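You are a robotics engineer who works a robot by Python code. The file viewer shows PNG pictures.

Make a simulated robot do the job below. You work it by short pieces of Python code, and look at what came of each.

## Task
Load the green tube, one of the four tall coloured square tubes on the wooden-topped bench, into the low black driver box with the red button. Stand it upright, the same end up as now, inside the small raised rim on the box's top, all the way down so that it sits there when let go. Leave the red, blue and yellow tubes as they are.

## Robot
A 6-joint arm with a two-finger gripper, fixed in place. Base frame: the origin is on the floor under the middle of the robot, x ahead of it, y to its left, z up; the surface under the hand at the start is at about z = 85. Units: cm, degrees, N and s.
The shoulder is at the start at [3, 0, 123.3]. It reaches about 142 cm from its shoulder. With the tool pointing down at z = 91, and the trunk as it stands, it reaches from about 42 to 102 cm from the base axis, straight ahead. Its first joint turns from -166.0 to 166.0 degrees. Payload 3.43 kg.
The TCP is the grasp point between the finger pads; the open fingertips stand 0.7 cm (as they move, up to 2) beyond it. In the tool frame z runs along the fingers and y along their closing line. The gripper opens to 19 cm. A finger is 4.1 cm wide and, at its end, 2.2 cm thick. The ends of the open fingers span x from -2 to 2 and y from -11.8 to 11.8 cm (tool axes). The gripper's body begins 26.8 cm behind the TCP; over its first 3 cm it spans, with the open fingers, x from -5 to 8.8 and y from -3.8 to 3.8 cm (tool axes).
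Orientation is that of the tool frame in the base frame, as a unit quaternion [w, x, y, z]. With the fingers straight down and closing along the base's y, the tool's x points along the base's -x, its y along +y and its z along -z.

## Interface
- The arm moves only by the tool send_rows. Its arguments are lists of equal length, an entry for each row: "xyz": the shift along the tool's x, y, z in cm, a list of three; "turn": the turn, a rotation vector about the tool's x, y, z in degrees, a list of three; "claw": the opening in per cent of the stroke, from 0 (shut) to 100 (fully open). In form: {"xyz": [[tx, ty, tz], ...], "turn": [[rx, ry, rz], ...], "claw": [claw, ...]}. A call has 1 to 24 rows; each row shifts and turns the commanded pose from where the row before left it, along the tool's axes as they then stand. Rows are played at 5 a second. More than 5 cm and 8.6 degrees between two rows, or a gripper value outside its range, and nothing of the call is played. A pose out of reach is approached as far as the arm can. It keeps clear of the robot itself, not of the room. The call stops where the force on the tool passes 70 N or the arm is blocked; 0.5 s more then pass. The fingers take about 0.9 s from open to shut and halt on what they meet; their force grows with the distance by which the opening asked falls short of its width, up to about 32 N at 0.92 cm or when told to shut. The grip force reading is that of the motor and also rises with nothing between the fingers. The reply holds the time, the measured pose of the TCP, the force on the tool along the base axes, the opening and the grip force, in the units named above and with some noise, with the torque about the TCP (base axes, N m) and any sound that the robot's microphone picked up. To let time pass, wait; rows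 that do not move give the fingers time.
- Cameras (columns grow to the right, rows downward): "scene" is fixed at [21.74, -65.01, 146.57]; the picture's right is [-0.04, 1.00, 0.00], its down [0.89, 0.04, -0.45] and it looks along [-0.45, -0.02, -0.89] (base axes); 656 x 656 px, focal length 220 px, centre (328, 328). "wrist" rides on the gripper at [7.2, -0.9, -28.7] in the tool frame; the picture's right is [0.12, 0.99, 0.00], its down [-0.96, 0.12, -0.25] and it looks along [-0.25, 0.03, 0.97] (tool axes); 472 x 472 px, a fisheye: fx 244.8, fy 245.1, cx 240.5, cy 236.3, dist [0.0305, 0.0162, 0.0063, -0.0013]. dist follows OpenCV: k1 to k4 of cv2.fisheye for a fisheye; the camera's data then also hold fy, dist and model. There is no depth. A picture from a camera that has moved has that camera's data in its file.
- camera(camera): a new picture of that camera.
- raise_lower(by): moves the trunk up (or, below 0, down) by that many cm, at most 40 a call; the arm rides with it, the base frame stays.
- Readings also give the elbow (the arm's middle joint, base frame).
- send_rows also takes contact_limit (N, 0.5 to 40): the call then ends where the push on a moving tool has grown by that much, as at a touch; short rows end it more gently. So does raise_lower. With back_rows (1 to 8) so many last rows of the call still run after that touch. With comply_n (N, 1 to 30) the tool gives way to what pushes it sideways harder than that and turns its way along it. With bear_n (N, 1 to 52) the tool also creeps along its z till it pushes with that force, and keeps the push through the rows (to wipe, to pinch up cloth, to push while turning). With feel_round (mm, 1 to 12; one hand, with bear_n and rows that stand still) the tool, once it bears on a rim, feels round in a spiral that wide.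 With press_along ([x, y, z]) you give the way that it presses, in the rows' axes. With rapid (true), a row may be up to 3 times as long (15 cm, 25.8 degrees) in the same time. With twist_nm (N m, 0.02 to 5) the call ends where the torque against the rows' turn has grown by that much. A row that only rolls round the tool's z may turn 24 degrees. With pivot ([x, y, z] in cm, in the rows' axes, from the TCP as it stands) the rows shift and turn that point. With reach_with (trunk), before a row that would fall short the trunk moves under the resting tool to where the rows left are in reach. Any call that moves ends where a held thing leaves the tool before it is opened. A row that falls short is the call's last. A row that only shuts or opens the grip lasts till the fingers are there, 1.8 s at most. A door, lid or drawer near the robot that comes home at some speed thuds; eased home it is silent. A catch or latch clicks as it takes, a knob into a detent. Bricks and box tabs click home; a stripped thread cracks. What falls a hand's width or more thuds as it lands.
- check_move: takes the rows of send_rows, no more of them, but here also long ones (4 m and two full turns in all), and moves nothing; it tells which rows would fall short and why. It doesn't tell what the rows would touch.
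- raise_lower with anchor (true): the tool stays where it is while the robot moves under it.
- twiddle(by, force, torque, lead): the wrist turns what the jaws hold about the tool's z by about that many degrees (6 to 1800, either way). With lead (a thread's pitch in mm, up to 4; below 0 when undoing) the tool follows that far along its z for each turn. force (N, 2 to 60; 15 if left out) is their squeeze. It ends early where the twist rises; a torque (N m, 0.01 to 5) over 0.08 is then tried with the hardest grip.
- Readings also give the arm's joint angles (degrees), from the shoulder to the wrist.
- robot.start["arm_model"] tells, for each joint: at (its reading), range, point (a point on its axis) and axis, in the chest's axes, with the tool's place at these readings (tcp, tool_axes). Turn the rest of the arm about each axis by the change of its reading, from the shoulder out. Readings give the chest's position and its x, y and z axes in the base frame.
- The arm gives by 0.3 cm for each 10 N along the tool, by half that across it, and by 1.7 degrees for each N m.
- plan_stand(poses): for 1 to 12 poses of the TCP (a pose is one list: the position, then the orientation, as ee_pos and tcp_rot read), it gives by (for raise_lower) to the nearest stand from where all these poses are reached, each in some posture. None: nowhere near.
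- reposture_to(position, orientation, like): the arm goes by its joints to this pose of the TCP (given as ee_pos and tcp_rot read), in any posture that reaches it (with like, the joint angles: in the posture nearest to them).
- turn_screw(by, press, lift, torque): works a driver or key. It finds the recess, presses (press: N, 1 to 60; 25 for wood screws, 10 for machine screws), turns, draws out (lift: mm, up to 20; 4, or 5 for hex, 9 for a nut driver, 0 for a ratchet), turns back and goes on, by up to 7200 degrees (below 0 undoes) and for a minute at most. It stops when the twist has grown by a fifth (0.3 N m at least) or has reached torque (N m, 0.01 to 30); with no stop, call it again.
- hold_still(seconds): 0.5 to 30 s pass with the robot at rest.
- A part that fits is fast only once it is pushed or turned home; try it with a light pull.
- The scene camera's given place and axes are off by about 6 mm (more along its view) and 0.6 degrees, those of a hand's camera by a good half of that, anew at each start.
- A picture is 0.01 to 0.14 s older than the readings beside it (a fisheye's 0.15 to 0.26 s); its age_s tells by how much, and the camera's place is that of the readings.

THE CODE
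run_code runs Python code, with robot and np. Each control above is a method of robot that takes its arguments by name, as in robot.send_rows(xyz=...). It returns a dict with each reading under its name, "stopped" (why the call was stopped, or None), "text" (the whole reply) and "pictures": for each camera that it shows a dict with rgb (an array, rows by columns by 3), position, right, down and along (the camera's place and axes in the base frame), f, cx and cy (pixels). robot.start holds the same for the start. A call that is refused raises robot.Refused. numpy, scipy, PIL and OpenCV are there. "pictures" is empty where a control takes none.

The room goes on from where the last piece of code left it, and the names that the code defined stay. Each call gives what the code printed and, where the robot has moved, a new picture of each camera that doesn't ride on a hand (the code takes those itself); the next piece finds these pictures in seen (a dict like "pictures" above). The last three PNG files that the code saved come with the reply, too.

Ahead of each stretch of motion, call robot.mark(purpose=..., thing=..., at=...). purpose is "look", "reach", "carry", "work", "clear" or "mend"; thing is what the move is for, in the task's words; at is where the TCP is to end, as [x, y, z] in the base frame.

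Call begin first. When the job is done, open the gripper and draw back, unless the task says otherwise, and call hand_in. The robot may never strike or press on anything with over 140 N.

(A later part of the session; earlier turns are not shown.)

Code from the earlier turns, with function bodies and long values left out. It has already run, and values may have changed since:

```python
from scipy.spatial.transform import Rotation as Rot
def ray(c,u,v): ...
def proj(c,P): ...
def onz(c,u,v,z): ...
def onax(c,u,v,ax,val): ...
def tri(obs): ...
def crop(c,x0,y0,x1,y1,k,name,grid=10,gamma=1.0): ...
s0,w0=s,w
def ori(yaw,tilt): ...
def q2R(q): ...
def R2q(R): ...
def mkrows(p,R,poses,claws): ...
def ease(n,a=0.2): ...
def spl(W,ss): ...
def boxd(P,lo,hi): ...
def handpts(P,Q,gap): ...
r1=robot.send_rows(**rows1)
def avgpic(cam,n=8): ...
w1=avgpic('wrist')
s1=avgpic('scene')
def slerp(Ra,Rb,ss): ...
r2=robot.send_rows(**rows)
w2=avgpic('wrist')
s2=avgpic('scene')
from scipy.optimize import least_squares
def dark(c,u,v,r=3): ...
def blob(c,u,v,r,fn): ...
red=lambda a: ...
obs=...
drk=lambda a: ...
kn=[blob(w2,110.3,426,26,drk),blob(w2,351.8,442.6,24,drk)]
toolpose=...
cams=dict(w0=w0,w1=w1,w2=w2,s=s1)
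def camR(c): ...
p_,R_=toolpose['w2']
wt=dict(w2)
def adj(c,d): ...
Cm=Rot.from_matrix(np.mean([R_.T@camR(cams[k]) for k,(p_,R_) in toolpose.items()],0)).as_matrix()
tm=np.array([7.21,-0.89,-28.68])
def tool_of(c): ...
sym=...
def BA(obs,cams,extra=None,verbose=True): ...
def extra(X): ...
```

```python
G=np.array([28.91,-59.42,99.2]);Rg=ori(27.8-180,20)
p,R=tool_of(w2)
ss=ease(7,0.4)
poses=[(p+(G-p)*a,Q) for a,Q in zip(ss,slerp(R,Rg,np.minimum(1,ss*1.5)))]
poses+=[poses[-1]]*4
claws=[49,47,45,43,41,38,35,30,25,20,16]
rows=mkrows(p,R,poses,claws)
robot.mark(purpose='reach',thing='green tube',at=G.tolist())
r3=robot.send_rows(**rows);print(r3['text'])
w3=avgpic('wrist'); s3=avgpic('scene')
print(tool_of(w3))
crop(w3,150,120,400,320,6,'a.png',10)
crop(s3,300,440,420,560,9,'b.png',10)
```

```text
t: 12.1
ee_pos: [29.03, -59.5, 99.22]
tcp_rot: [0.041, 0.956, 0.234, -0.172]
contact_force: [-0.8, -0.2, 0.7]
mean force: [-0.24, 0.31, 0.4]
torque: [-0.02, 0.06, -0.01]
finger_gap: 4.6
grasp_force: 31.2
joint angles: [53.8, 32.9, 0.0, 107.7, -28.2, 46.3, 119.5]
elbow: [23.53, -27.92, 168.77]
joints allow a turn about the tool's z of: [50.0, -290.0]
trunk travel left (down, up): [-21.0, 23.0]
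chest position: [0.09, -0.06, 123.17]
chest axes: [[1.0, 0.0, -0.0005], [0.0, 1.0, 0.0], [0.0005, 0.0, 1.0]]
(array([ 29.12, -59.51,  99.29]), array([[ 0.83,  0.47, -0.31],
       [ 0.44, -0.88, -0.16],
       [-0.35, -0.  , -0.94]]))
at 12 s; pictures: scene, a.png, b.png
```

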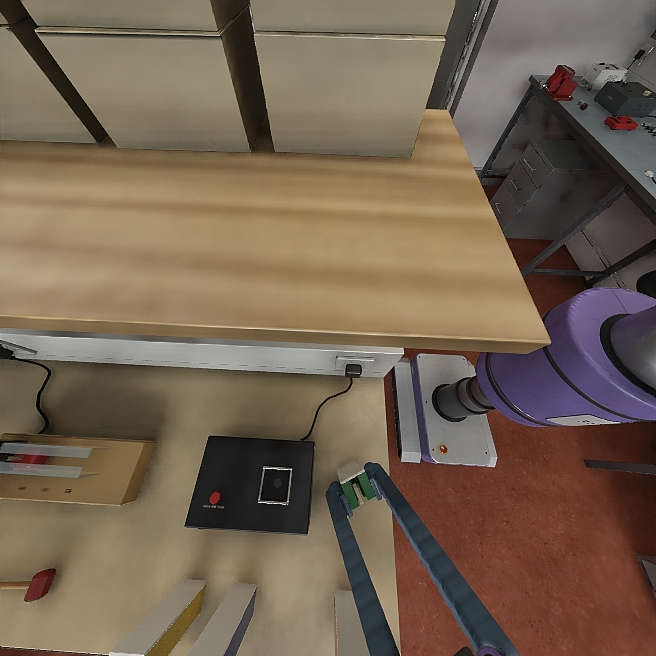

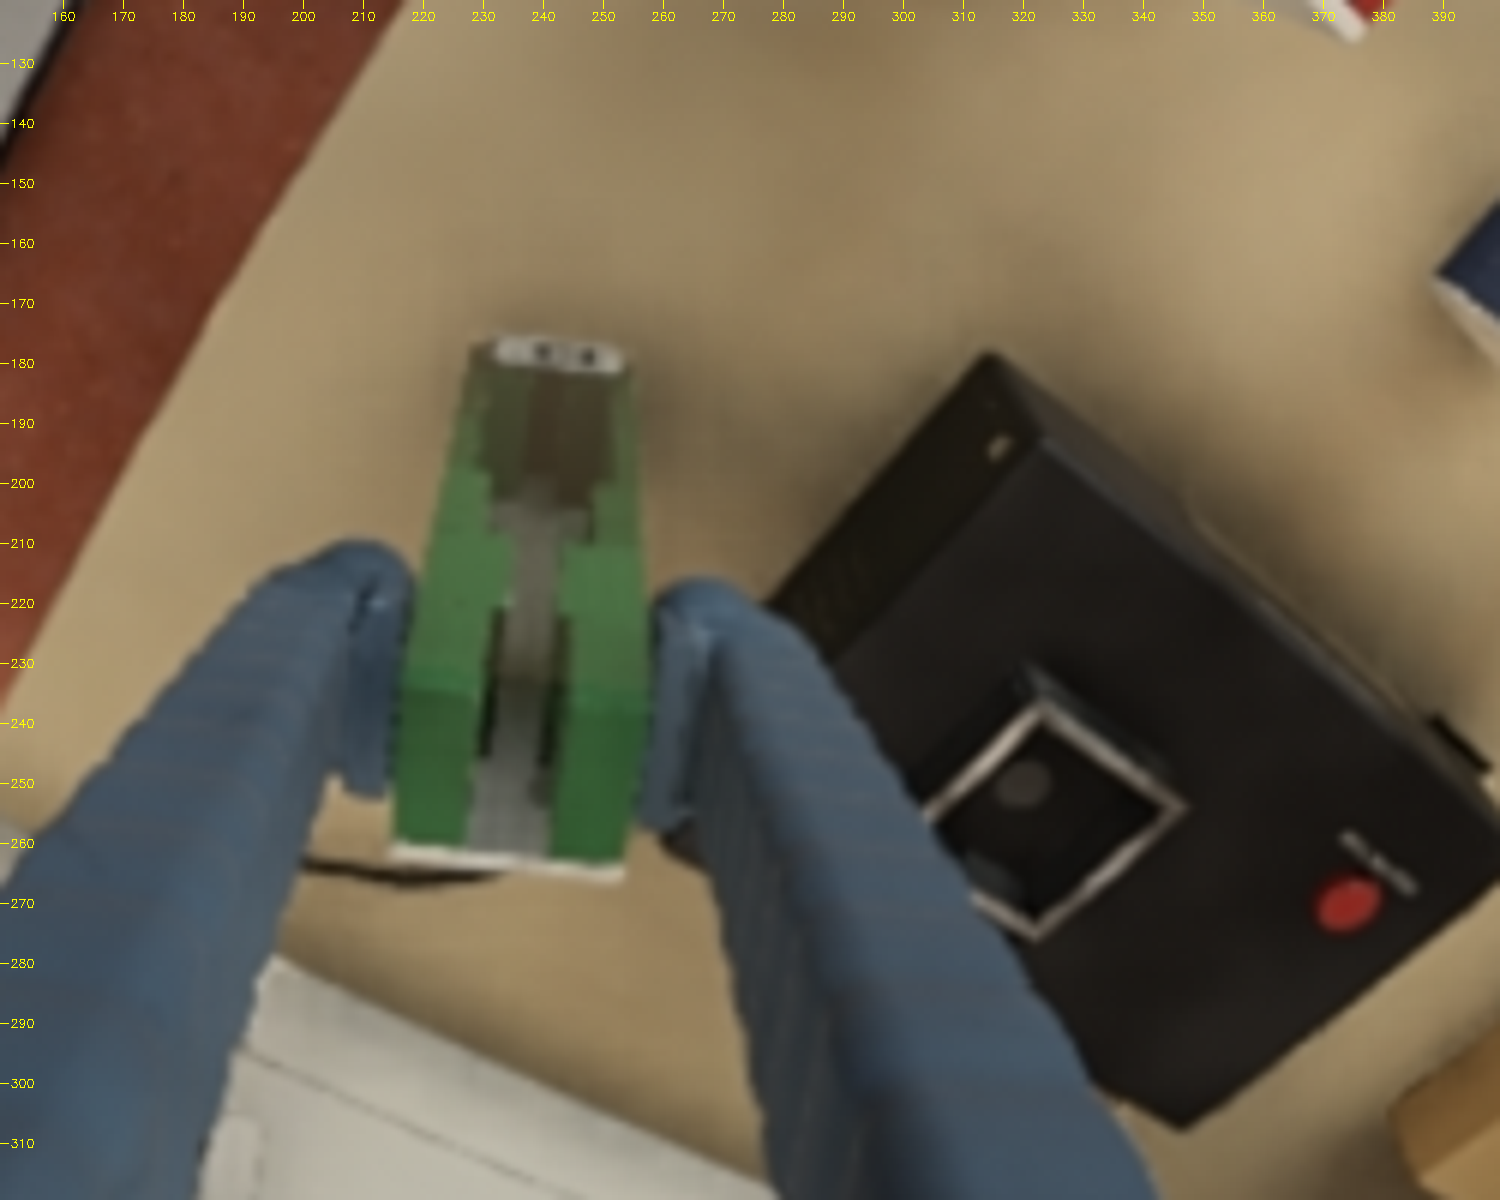

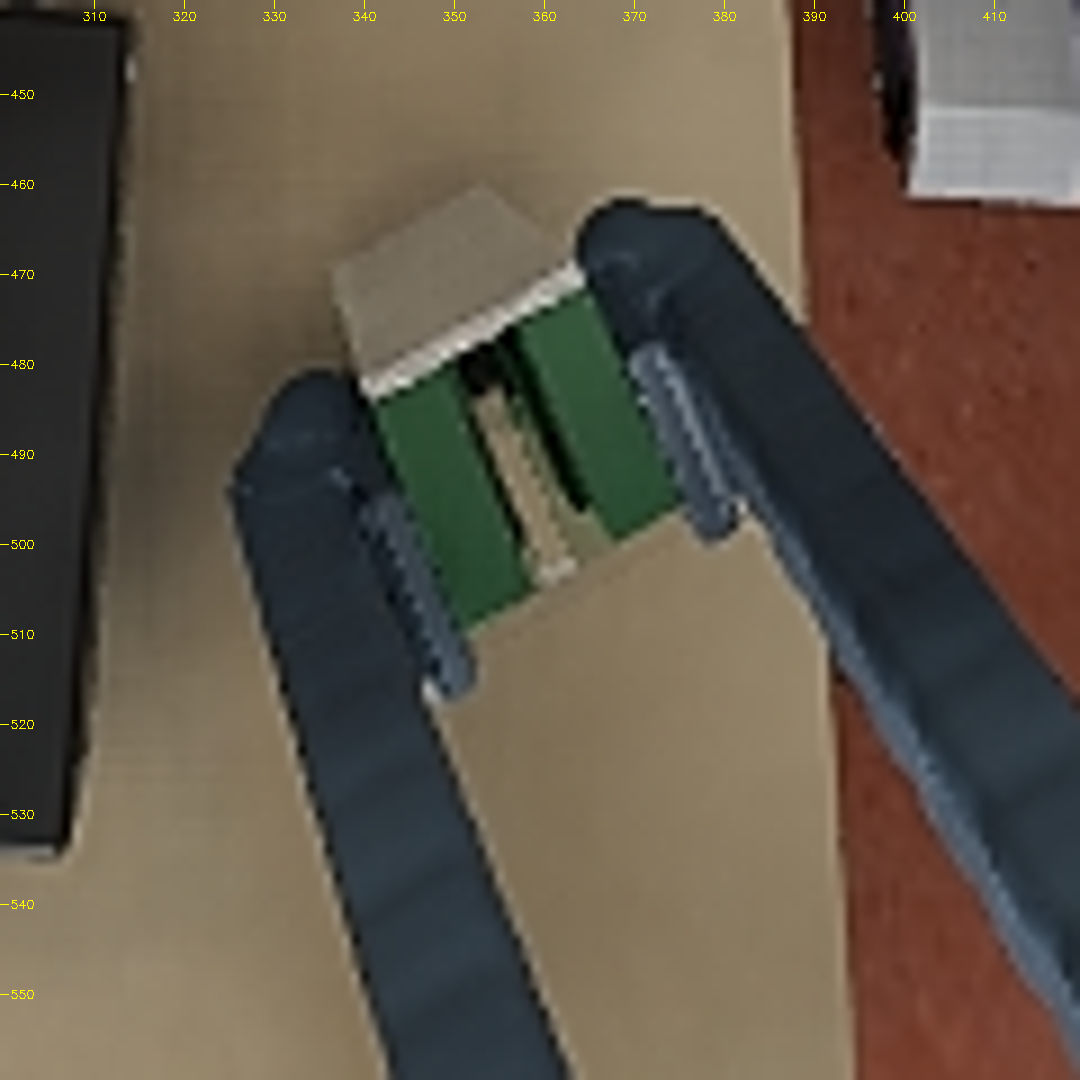

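```python
cams['w3']=w3
obs['rimF-']['w3']=(345.5,254.3);obs['rimF+']['w3']=(323.3,237.3)
obs['rimB-']=dict(w3=(322,274.8),s=(263.5,467.7))
obs['btn']['w3']=blob(w3,374,270,10,red)
obs['bx4']['w3']=(314.3,177.3);obs['bx2']['w3']=(322.5,192);obs['bfoot']['w3']=(387.5,166)
obs['bx5']=dict(w3=(346.5,308.5),s=(208,435.7))
dw,ds,X,cc=BA(obs,cams,extra)
zr=np.mean([X[n][2] for n in('rimF-','rimF+','rimB-')])
print('rimB+',onz(cc['s'],290.7,469.2,zr))
print('hole',tri([(cc['w3'],320,250.3),(cc['s'],277,482.7)]))
T=[tri([(cc['w3'],*a),(cc['s'],*b)]) for a,b in [((214.3,262.8),(363.8,468)),((253.3,266.7),(339.6,481.5)),((216.3,233.5),(375.7,495)),((257.7,237.7),(351.5,510.2))]]
print(T)
print([onz(cc['w3'],*a,102.2) for a in [(214.3,262.8),(253.3,266.7),(216.3,233.5),(257.7,237.7)]])
print([onz(cc['w3'],*a,85.1) for a in [(228,176.3),(255,179.3)]])
```

```text
cost 30.854185926948496 dw [ 0.45  0.01 -0.06 -0.26  0.17  0.2 ] [0.07 0.23 0.32 0.17 0.12 0.16] 
ds [-0.11 -0.13 -0.4  -0.2  -0.05 -0.7 ] [0.16 0.2  0.33 0.12 0.14 0.17] 
 [[ 0.01  0.01 -0.02 -0.02  0.01 -0.  ]
 [-0.04  0.02  0.03 -0.02 -0.04  0.04]
 [ 0.04 -0.1  -0.02  0.05  0.02 -0.03]
 [-0.    0.02  0.01 -0.01 -0.01  0.  ]] 
 [[  2.29   2.56 -26.14]
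 [ -2.02   4.7   -1.77]
 [  2.53   6.14   1.56]
 [ -2.07   9.15  -2.28]
 [  2.53  10.97   0.32]]
sc1 [23.33 12.96 23.69] {'w1': [-0.0, -0.0], 'w2': [-0.1, -0.2], 's': [-0.2, -0.1]}
sc2 [ 23.37 -12.73  23.68] {'w1': [0.1, 0.0], 'w2': [-0.1, -0.0], 's': [0.0, -0.1]}
sc3 [  0.8  -12.71  23.67] {'w1': [0.0, 0.1], 'w2': [-0.0, 0.0], 's': [0.1, 0.0]}
sc4 [-24.71 -12.93  23.68] {'w1': [-0.0, -0.1], 'w2': [0.3, 0.2], 's': [0.2, 0.0]}
estop [22.82 -7.71 23.55] {'w1': [-0.0, 0.0], 'w2': [0.1, -0.0], 's': [0.1, -0.0]}
trunk [  4.99 -50.04 103.75] {'w0': [-0.6, -0.1], 's': [0.4, -0.1]}
gfoot [ 25.87 -58.45  85.07] {'w0': [0.9, 0.4], 's': [0.1, -0.3], 'w1': [-0.2, -0.5]}
shelfF [-16.12 -51.98 134.74] {'w0': [0.2, 0.1], 's': [-0.2, 0.1]}
shelfN [ 15.85 -51.97 134.85] {'w1': [-0.5, 0.3], 's': [-0.1, 0.2]}
shelfNb [ 15.91 -51.91 133.14] {'w1': [0.6, -0.4], 's': [0.1, -0.3]}
r1 [ 48.06 -57.61 102.08] {'w1': [-0.2, 0.0], 'w2': [0.2, 0.1]}
r2 [ 48.04 -62.13 102.09] {'w1': [-0.3, 0.2], 'w2': [0.1, -0.2]}
r3 [ 52.05 -57.6  102.1 ] {'w1': [-0.5, 0.0], 'w2': [0.2, -0.1]}
r4 [ 52.09 -62.15 102.06] {'w1': [0.4, 1.4], 'w2': [-0.3, -0.2]}
rfoot [ 48.05 -57.62  85.07] {'w1': [-1.1, 0.3], 'w2': [-0.7, -0.7], 's': [-0.6, 0.4]}
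bfoot [ 48.18 -77.78  85.05] {'w1': [-0.9, -0.4], 'w2': [-0.4, 0.3], 's': [-0.4, 0.8], 'w3': [-0.1, 0.2]}
ytop [ 48.09 -92.22 102.04] {'w1': [-1.1, 1.4], 'w2': [-0.5, -0.6], 's': [-0.1, 0.2]}
bx1 [ 38.14 -91.63  91.91] {'w1': [0.4, -0.3], 'w2': [0.3, 0.2], 's': [0.2, -0.2]}
bx2 [ 38.11 -68.    91.91] {'w1': [-0.2, -0.7], 'w2': [0.1, -0.0], 's': [0.1, -0.0], 'w3': [0.2, 0.3]}
bx3 [ 22.54 -68.02  91.9 ] {'w2': [-0.3, 0.1], 's': [-0.2, 0.2]}
bx4 [ 38.11 -68.21  85.68] {'w1': [0.0, 0.2], 'w2': [0.1, -0.3], 'w3': [-0.2, 0.1]}
btn [ 33.33 -86.83  92.67] {'w1': [-0.0, 0.1], 'w2': [0.2, 0.2], 's': [0.1, 0.0], 'w3': [-0.2, -0.2]}
rimF- [ 33.16 -77.53  94.26] {'w1': [0.7, 0.2], 'w2': [-0.1, 0.0], 's': [0.2, -0.3], 'w3': [0.2, -0.2]}
rimF+ [ 33.21 -72.01  94.24] {'w1': [0.6, 0.2], 'w2': [0.5, -0.2], 's': [0.2, -0.1], 'w3': [-0.4, 0.1]}
bench [ 58.22 -50.11  85.08] {'w1': [-0.1, -0.3], 'w2': [0.2, 0.2]}
gB+ [ 25.86 -58.42 102.15] {'w2': [0.3, 0.2], 's': [-0.2, 0.1]}
gB- [ 27.99 -62.52 102.13] {'w2': [-0.0, 0.2], 's': [0.1, 0.1]}
gF+ [ 29.52 -56.56 102.17] {'w2': [-0.1, -0.1], 's': [-0.1, 0.0]}
gF- [ 31.65 -60.53 102.19] {'w2': [0.1, -0.2], 's': [0.0, -0.2]}
rimB- [ 27.62 -77.66  94.12] {'w3': [0.3, 0.0], 's': [0.2, -0.1]}
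bx5 [ 22.51 -91.72  92.05] {'w3': [0.0, 0.0], 's': [0.0, -0.0]}
rimB+ [ 27.6  -72.13  94.21]
hole (array([ 30.32, -74.91,  92.19]), [0.009592307239195227, 0.009592307239182023])
[(array([ 25.93, -58.55, 102.13]), [0.087008373099049, 0.08700837309903786]), (array([ 28.09, -62.66, 102.07]), [0.07042040378413804, 0.07042040378412613]), (array([ 29.62, -56.64, 102.08]), [0.0780912788288856, 0.07809127882891168]), (array([ 31.8 , -60.6 , 102.11]), [0.039919215720323864, 0.039919215720323344])]
[array([ 26.03, -58.6 , 102.2 ]), array([ 28.22, -62.65, 102.2 ]), array([ 29.74, -56.68, 102.2 ]), array([ 31.87, -60.6 , 102.2 ])]
[array([ 29.65, -56.56,  85.1 ]), array([ 31.78, -60.58,  85.1 ])]
at 12 s; pictures: none, as the robot has not moved
```

```python
p3,R3=tool_of(w3)
foot=np.array([28.97,-59.47,85.07]);rimc=np.array([30.39,-74.83,92.0])
Rz=Rot.from_euler('z',-27.8,degrees=True).as_matrix()
Pseat=rimc+Rz@(p3-foot);Rseat=Rz@R3
Phov=Pseat+[0,0,3.6]
ss=ease(18,0.3)
d=Phov-p3
def bez(C,t):
    from math import comb
    n=len(C)-1;return sum(comb(n,i)*((1-t)**(n-i)*t**i)[:,None]*np.array(c) for i,c in enumerate(C))
B=bez([p3,p3+[0,0,13],p3+[0,0,14.5],Phov+[0,2,3.5],Phov],np.linspace(0,1,40))
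PP,L=spl(B,ss)
fr=np.clip((ss-.12)/.78,0,1)
poses=list(zip(PP,slerp(R3,Rseat,fr)))
for P in PP: print(P,'foot z',round(P[2]-14.22,1))
rows=mkrows(p3,R3,poses,[16]*18)
ck=robot.check_move(**rows)['text'];print(ck,Pseat)
assert 'every row' in ck
assert all(P[2]-14.22>95.3 for P in PP if P[1]<-66) and all(P[2]-14.22>93.5 for P in PP if P[1]<-63.5)
robot.mark(purpose='carry',thing='green tube',at=Pseat.round(2).tolist())
r4=robot.send_rows(**rows);print(r4['text'])
w4=avgpic('wrist'); s4=avgpic('scene')
print(tool_of(w4),Phov)
crop(w4,190,150,290,280,10,'a.png',5,gamma=.7)
crop(s4,220,450,310,530,12,'b.png',5,gamma=.7)
```

```text
[ 29.12 -59.51  99.49] foot z 85.3
[ 29.12 -59.51 100.07] foot z 85.9
[ 29.12 -59.51 101.05] foot z 86.8
[ 29.12 -59.52 102.42] foot z 88.2
[ 29.13 -59.57 104.18] foot z 90.0
[ 29.14 -59.73 106.25] foot z 92.0
[ 29.18 -60.13 108.31] foot z 94.1
[ 29.27 -61.01 110.22] foot z 96.0
[ 29.43 -62.56 111.61] foot z 97.4
[ 29.62 -64.53 112.32] foot z 98.1
[ 29.82 -66.61 112.53] foot z 98.3
[ 30.02 -68.71 112.42] foot z 98.2
[ 30.2  -70.74 112.06] foot z 97.8
[ 30.35 -72.42 111.55] foot z 97.3
[ 30.44 -73.65 110.98] foot z 96.8
[ 30.49 -74.44 110.42] foot z 96.2
[ 30.5  -74.83 109.98] foot z 95.8
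[ 30.51 -74.93 109.82] foot z 95.6
every row is in reach [ 30.51 -74.93 106.22]
t: 16.1
ee_pos: [30.24, -74.88, 109.72]
tcp_rot: [-0.002, 0.984, -0.001, -0.177]
contact_force: [0.2, 0.1, -3.7]
torque: [0.03, 0.02, 0.02]
finger_gap: 4.6
grasp_force: 31.4
joint angles: [61.0, 45.8, 0.0, 65.1, -17.9, 80.0, 123.9]
elbow: [24.25, -38.29, 159.94]
joints allow a turn about the tool's z of: [40.0, -290.0]
trunk travel left (down, up): [-21.0, 23.0]
chest position: [0.11, -0.1, 123.16]
chest axes: [[1.0, 0.0, -0.0007], [0.0, 1.0, 0.0004], [0.0007, -0.0004, 1.0]]
(array([ 30.22, -74.92, 109.61]), array([[ 0.94, -0.  , -0.35],
       [ 0.  , -1.  ,  0.  ],
       [-0.35, -0.  , -0.94]])) [ 30.51 -74.93 109.82]
at 16 s; pictures: scene, a.png, b.png
```

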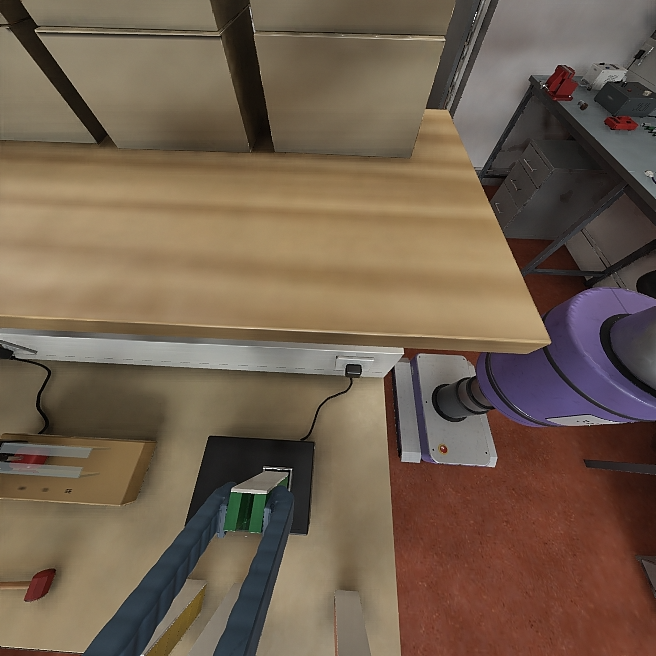

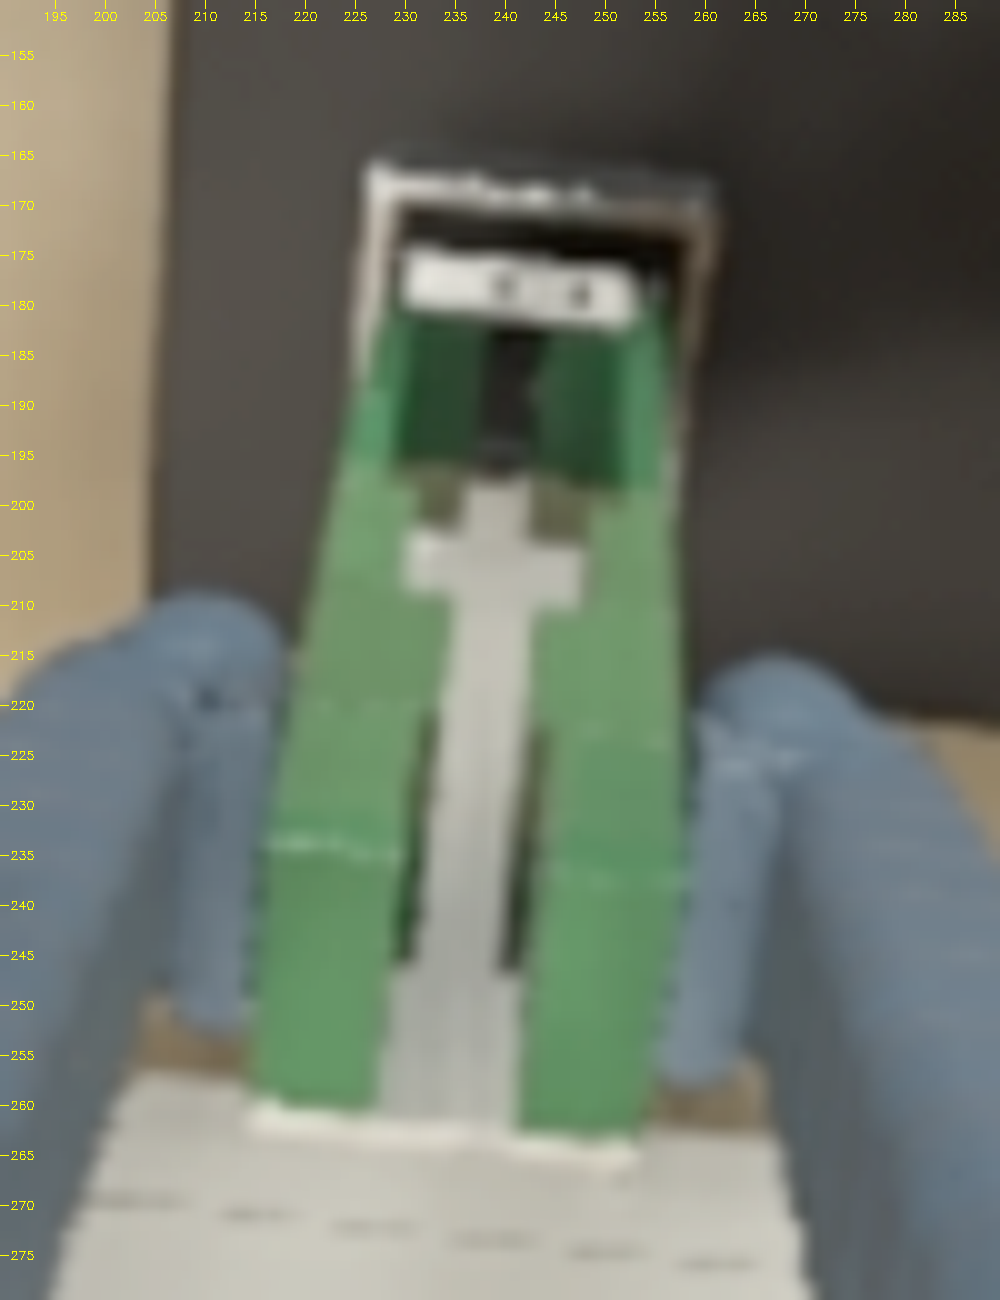

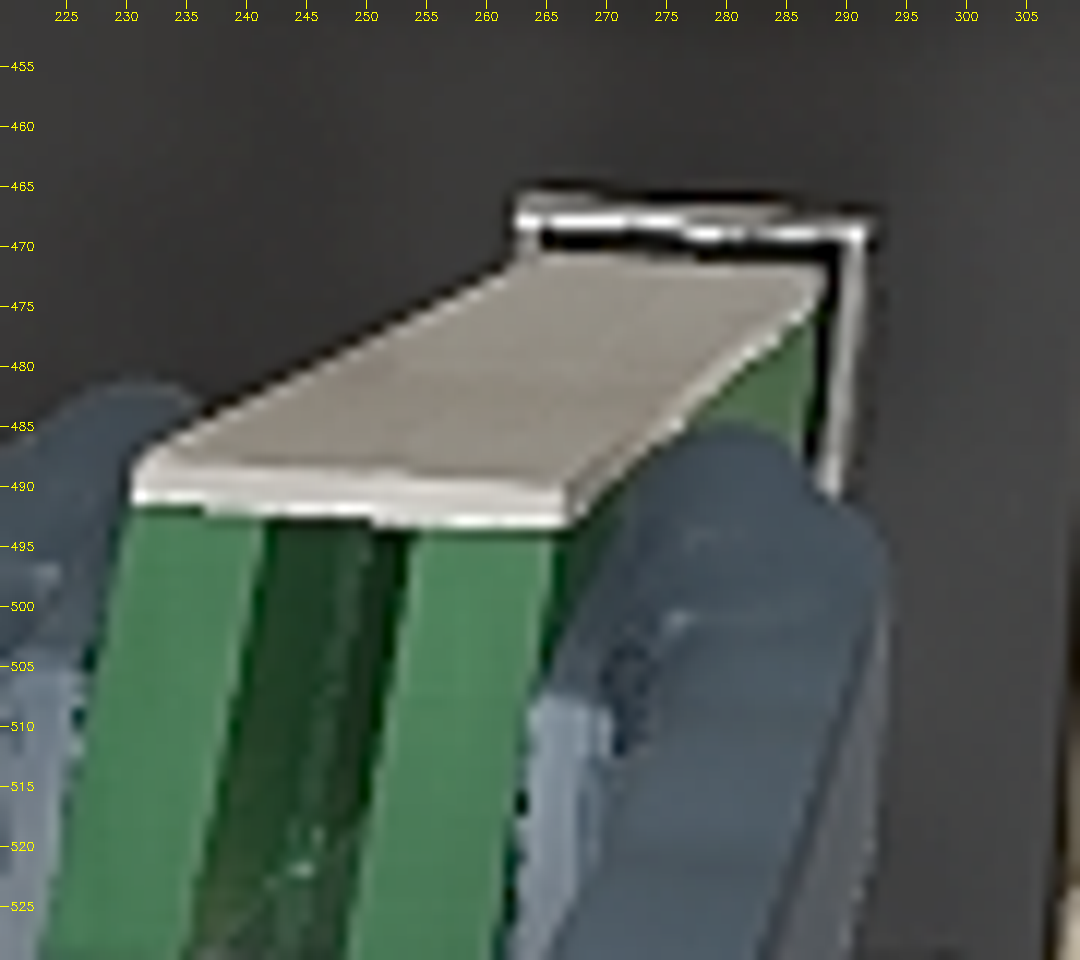

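```python
c4=adj(w4,dw);cs=cc['s'];p4,R4=tool_of(w4)
M=R4@R3.T;f4=p4+M@(foot-p3);print('foot pred',f4,'axis',M[:,2]*57.3, Rot.from_matrix(R4@Rseat.T).as_rotvec(degrees=True))
zf=f4[2]
print('scene foot back',onz(cs,263.7,470.3,zf),onz(cs,288.5,471.8,zf),'side',onz(cs,286.6,486,zf))
print('scene top back',onz(cs,230.7,487.6,zf+17),onz(cs,266.8,489.8,zf+17))
print('scene rim',onz(cs,263.5,467.7,zr),onz(cs,290.7,469.2,zr),onz(cs,288.8,488,zr))
print('wrist rim',onz(c4,227.7,168.6,zr),onz(c4,259.6,172.3,zr),onz(c4,225.6,185,zr),onz(c4,257.8,187,zr))
print('wrist label',onz(c4,230.3,174.3,zf+.2),onz(c4,253.3,176.6,zf+.2),'foot',onz(c4,228.3,176.3,zf),onz(c4,255.3,179,zf))
```

```text
foot pred [ 30.09 -74.8   95.39] axis [ 0.08 -0.07 57.3 ] [0.07 0.08 0.  ]
scene foot back [ 27.94 -77.28  95.39] [ 27.93 -72.35  95.39] side [ 30.24 -72.41  95.39]
scene top back [ 28.01 -77.16 112.39] [ 27.99 -72.48 112.39]
scene rim [ 27.64 -77.68  94.21] [ 27.6  -72.13  94.21] [ 30.73 -72.1   94.21]
wrist rim [ 33.   -72.31  94.21] [ 33.01 -77.78  94.21] [ 29.92 -72.2   94.21] [ 30.25 -77.86  94.21]
wrist label [ 32.54 -72.9   95.59] [ 32.6  -76.74  95.59] foot [ 32.07 -72.59  95.39] [ 32.14 -77.14  95.39]
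at 16 s; pictures: none, as the robot has not moved
```

```python
dz=np.cumsum([.25,.4,.45,.45,.45,.45,.35,.25,.18,.14,.12,.12,.12,.12])
lat=np.array([.19,-.13,0])
poses=[(p4+lat*min(1,(i+1)/2)-[0,0,z],R4) for i,z in enumerate(dz)]
rows=mkrows(p4,R4,poses,[16]*len(dz))
robot.mark(purpose='carry',thing='green tube',at=(p4+lat-[0,0,3.4]).round(2).tolist())
r5=robot.send_rows(**rows,contact_limit=6);print(r5['text'])
w5=avgpic('wrist'); s5=avgpic('scene')
p5,R5=tool_of(w5);print(p5,'foot',p5+R5@R3.T@(foot-p3))
crop(w5,190,150,290,280,10,'a.png',5,gamma=.7)
crop(s5,220,450,310,530,12,'b.png',5,gamma=.7)
```

```text
t: 19.5
ee_pos: [30.48, -75.14, 106.17]
tcp_rot: [-0.002, 0.985, -0.001, -0.174]
contact_force: [1.2, 0.8, -1.6]
torque: [0.02, -0.04, -0.01]
finger_gap: 4.6
grasp_force: 31.1
joint angles: [61.0, 47.1, 0.0, 66.9, -17.9, 76.8, 124.9]
elbow: [24.65, -39.18, 158.89]
joints allow a turn about the tool's z of: [40.0, -290.0]
trunk travel left (down, up): [-21.0, 23.0]
chest position: [0.1, -0.07, 123.16]
chest axes: [[1.0, 0.0, -0.0006], [0.0, 1.0, 0.0001], [0.0006, -0.0001, 1.0]]
stopped in row 14: the force on the tool changed by as much as was asked; the commanded pose now lies on the row's line, as far along as the tool got
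[ 30.55 -75.08 106.35] foot [ 30.46 -74.97  92.13]
at 20 s; pictures: scene, a.png, b.png
```

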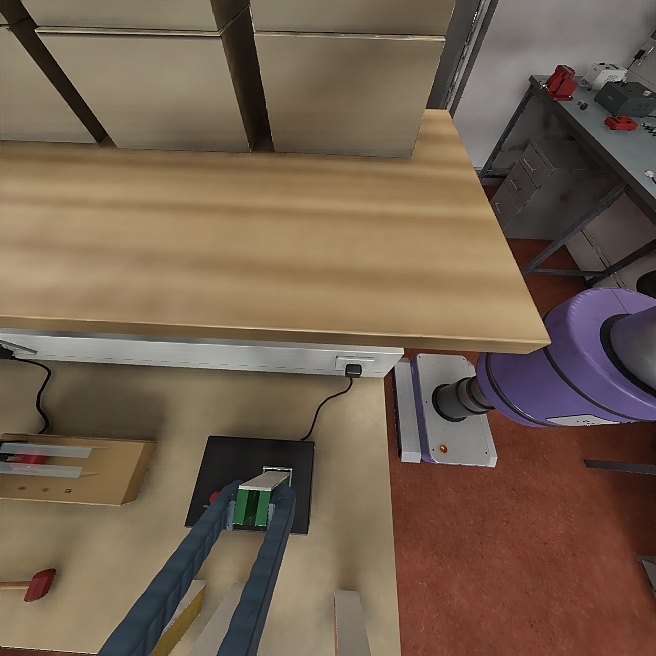

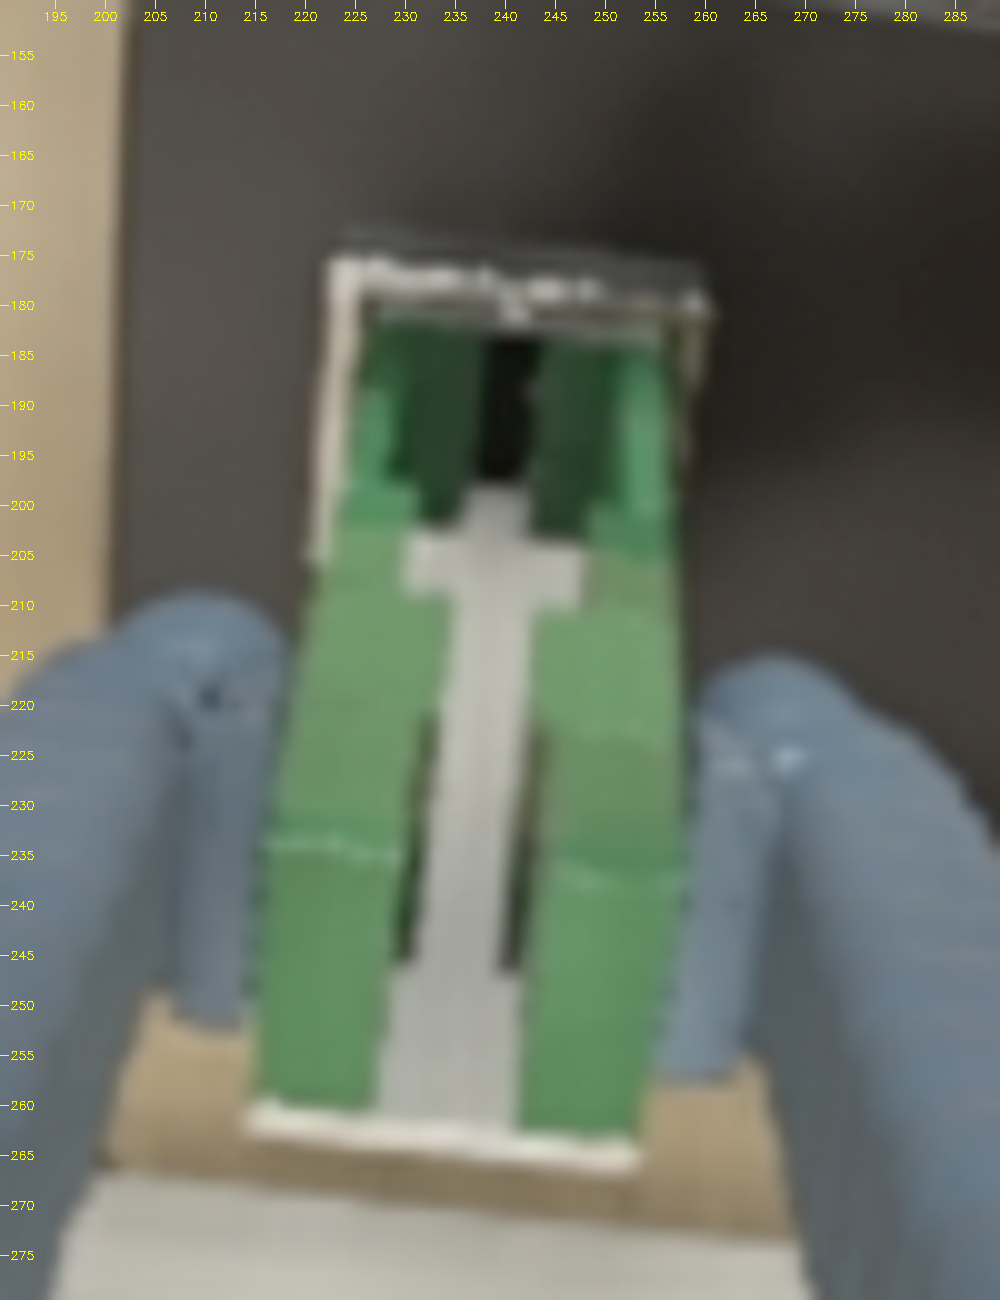

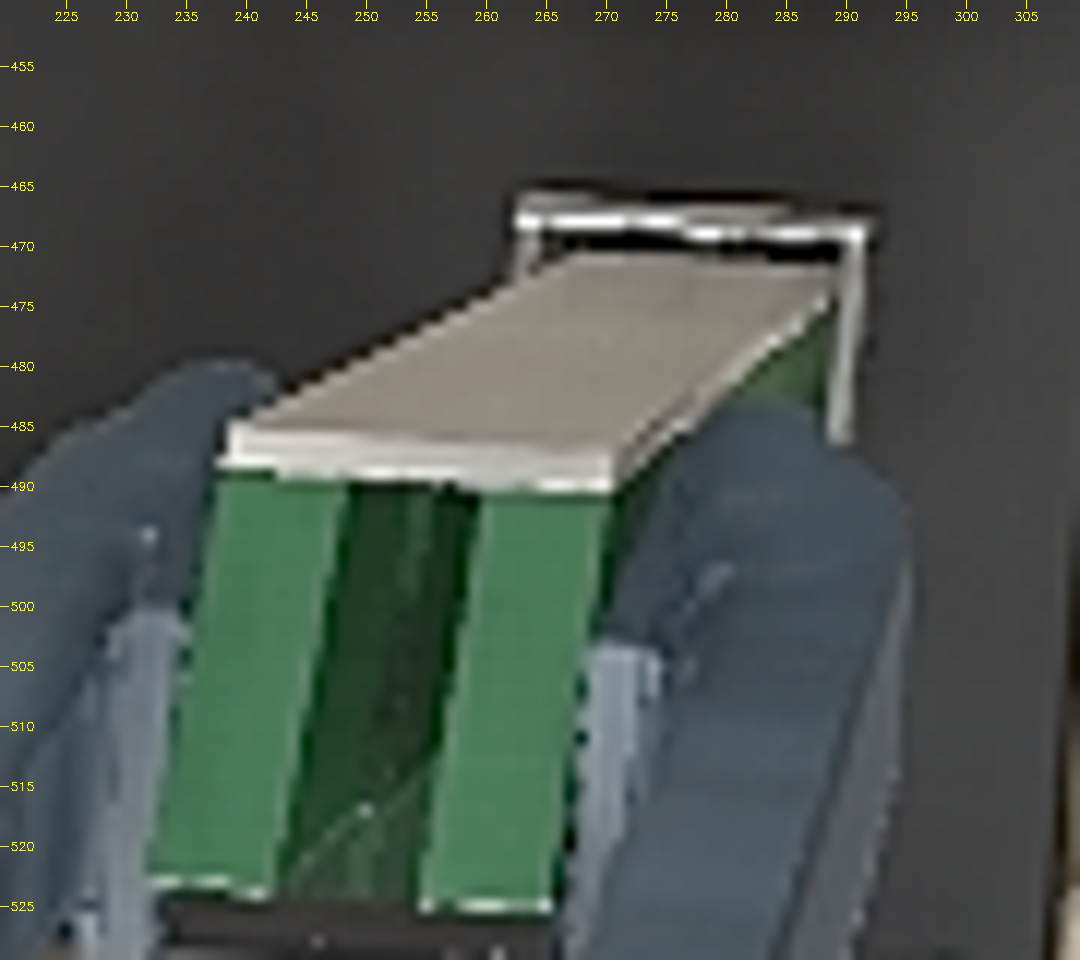

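```python
end=p5-16*R5[:,2]
ss=ease(9,0.4)
poses=[(p5,R5)]*4+[(p5+(end-p5)*a,R5) for a in ss]
claws=[22,28,35,42,47]+[50]*8
rows=mkrows(p5,R5,poses,claws)
ck=robot.check_move(**rows)['text'];print(ck);assert 'every row' in ck
robot.mark(purpose='clear',thing='green tube',at=end.round(2).tolist())
r6=robot.send_rows(**rows);print(r6['text'])
w6=avgpic('wrist'); s6=avgpic('scene')
crop(w6,0,0,472,472,3,'a.png',20)
crop(w6,200,160,280,260,12,'c.png',5,gamma=.7)
crop(s6,220,450,310,535,12,'b.png',5,gamma=.7)
```

```text
every row is in reach
t: 23.4
ee_pos: [36.01, -75.02, 121.37]
tcp_rot: [-0.001, 0.985, -0.001, -0.174]
contact_force: [0.5, -0.4, -0.1]
torque: [0.02, 0.01, 0.0]
finger_gap: 9.54
grasp_force: 0.0
joint angles: [57.8, 48.1, 0.0, 44.8, -17.1, 97.8, 121.5]
elbow: [27.02, -38.43, 157.81]
joints allow a turn about the tool's z of: [50.0, -290.0]
trunk travel left (down, up): [-21.0, 23.0]
chest position: [0.1, -0.08, 123.16]
chest axes: [[1.0, 0.0, -0.0006], [0.0, 1.0, 0.0002], [0.0006, -0.0002, 1.0]]
at 23 s; pictures: scene, a.png, c.png, b.png
```

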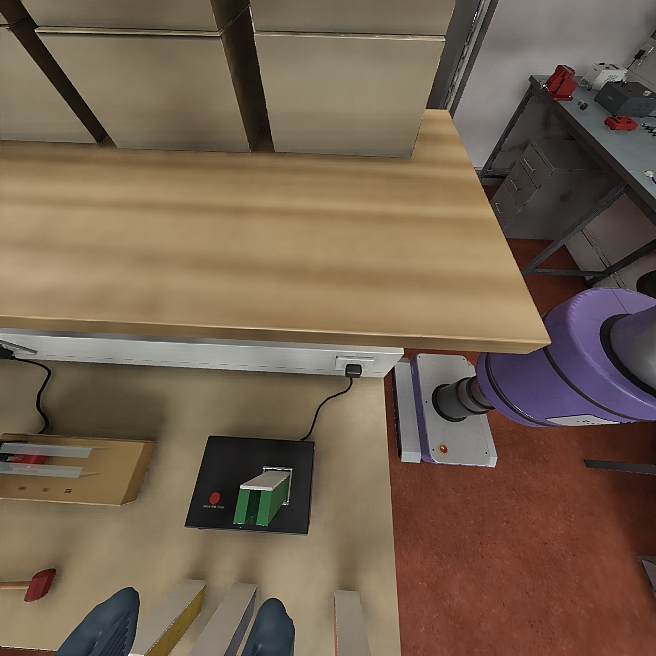

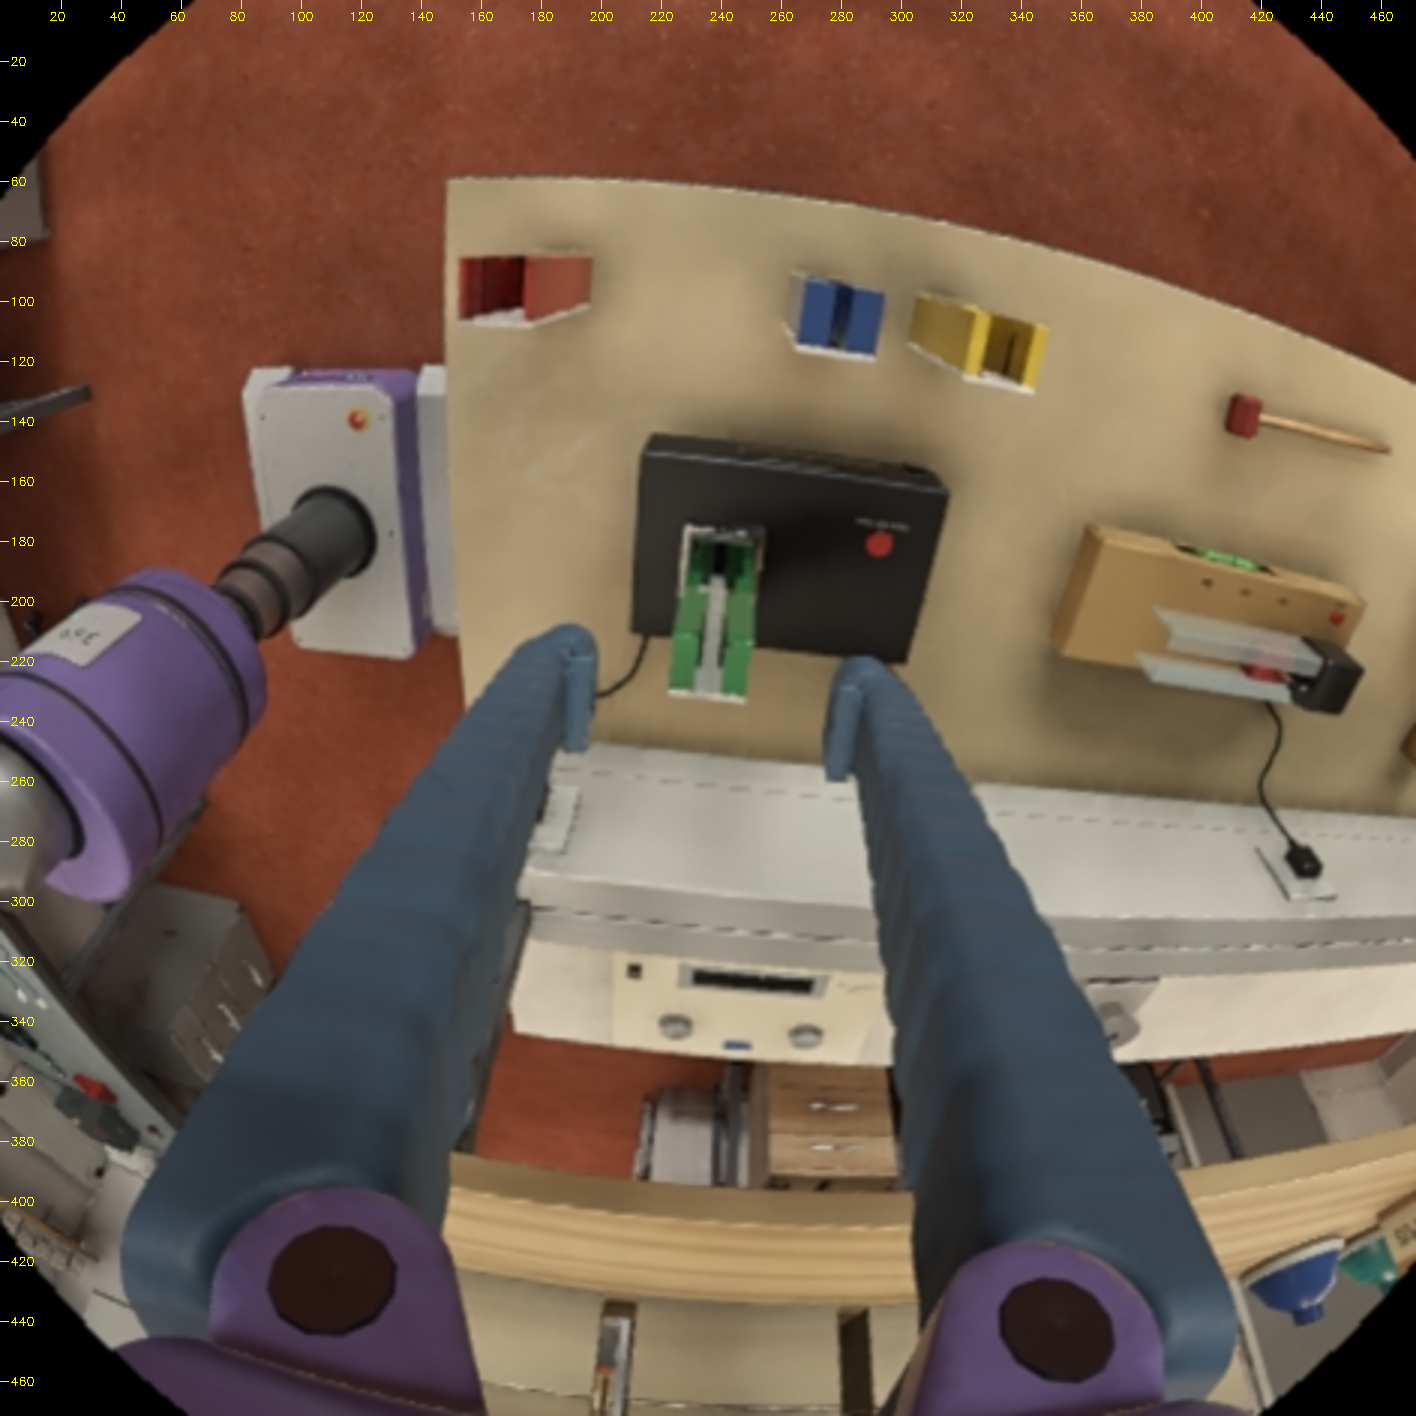

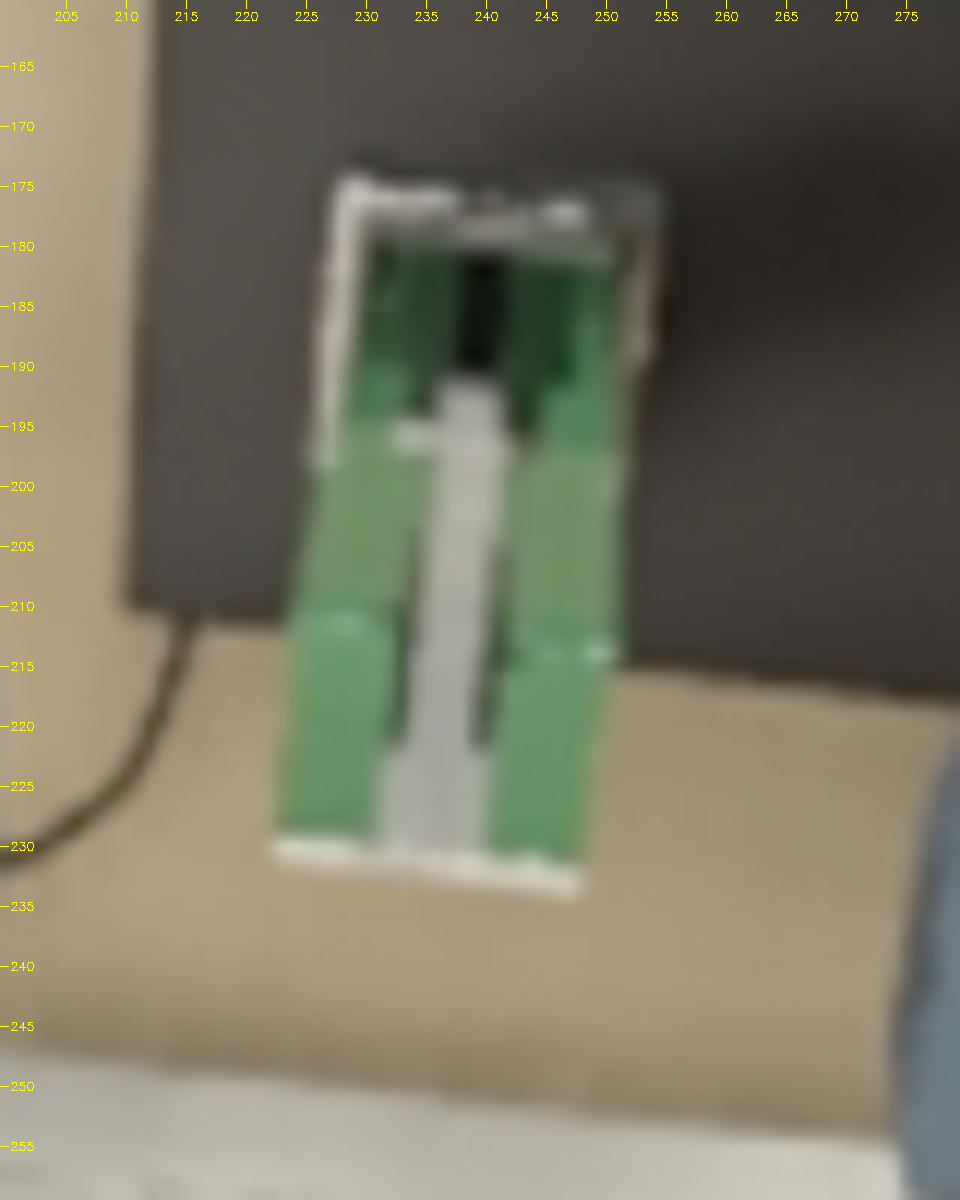

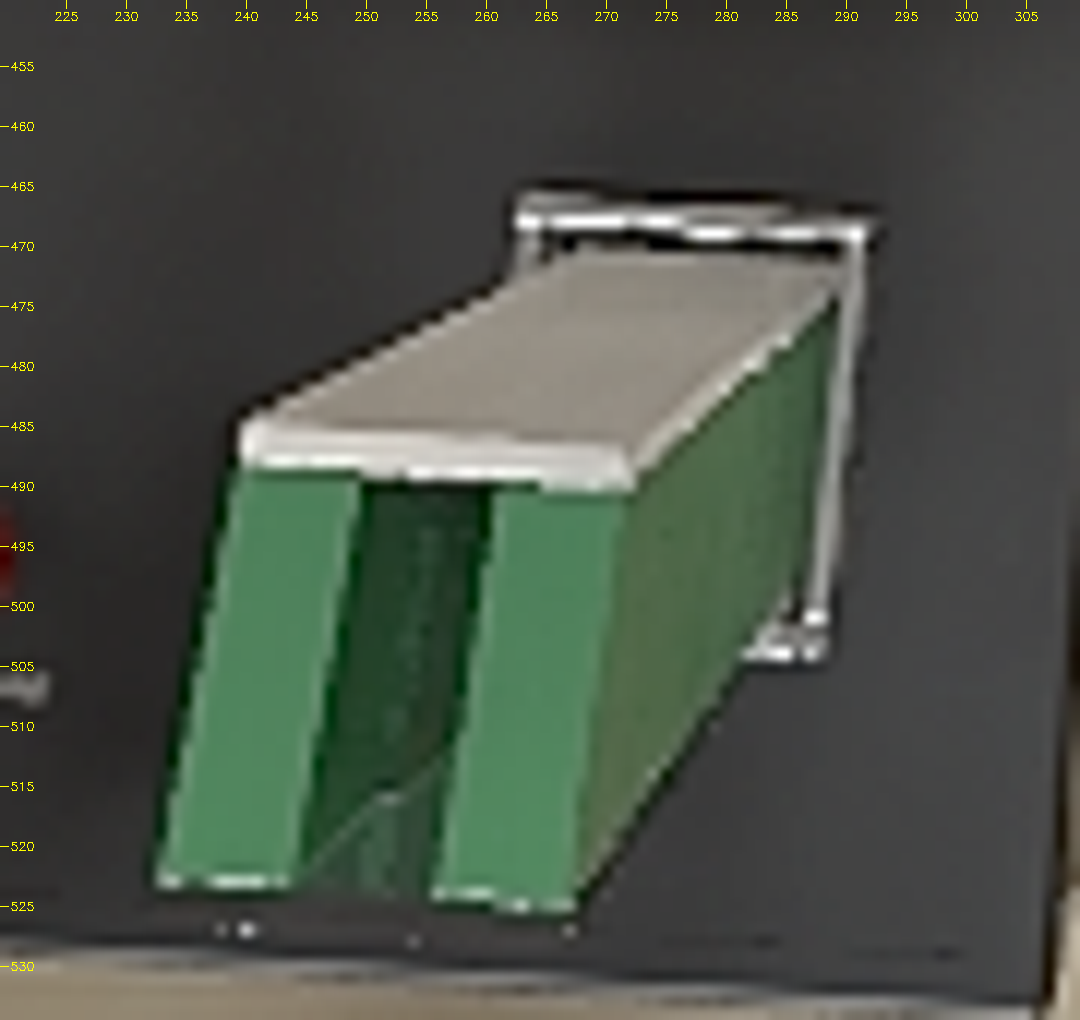

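```python
c6=adj(w6,dw)
T=[tri([(c6,*a),(cs,*b)]) for a,b in [((222,231.3),(272,486.7)),((247.8,234.2),(239.8,484.5)),((223.8,211.3),(267.3,525.3)),((250.8,214),(232.5,523))]]
for t in T:print(t)
print('mean',np.mean([t[0] for t in T],0),'expected top',92.0+17.08)
```

```text
(array([ 28.19, -72.54, 109.05]), [0.0154849706614112, 0.015484970661421547])
(array([ 28.18, -77.19, 109.01]), [0.05255142175245137, 0.052551421752469324])
(array([ 32.37, -72.51, 109.09]), [0.07977944296110179, 0.07977944296110648])
(array([ 32.4 , -77.17, 109.04]), [0.059697691738678955, 0.05969769173869419])
mean [ 30.29 -74.85 109.05] expected top 109.08
at 23 s; pictures: none, as the robot has not moved
```

Request:
hand_in()

```text
Handed in.
```

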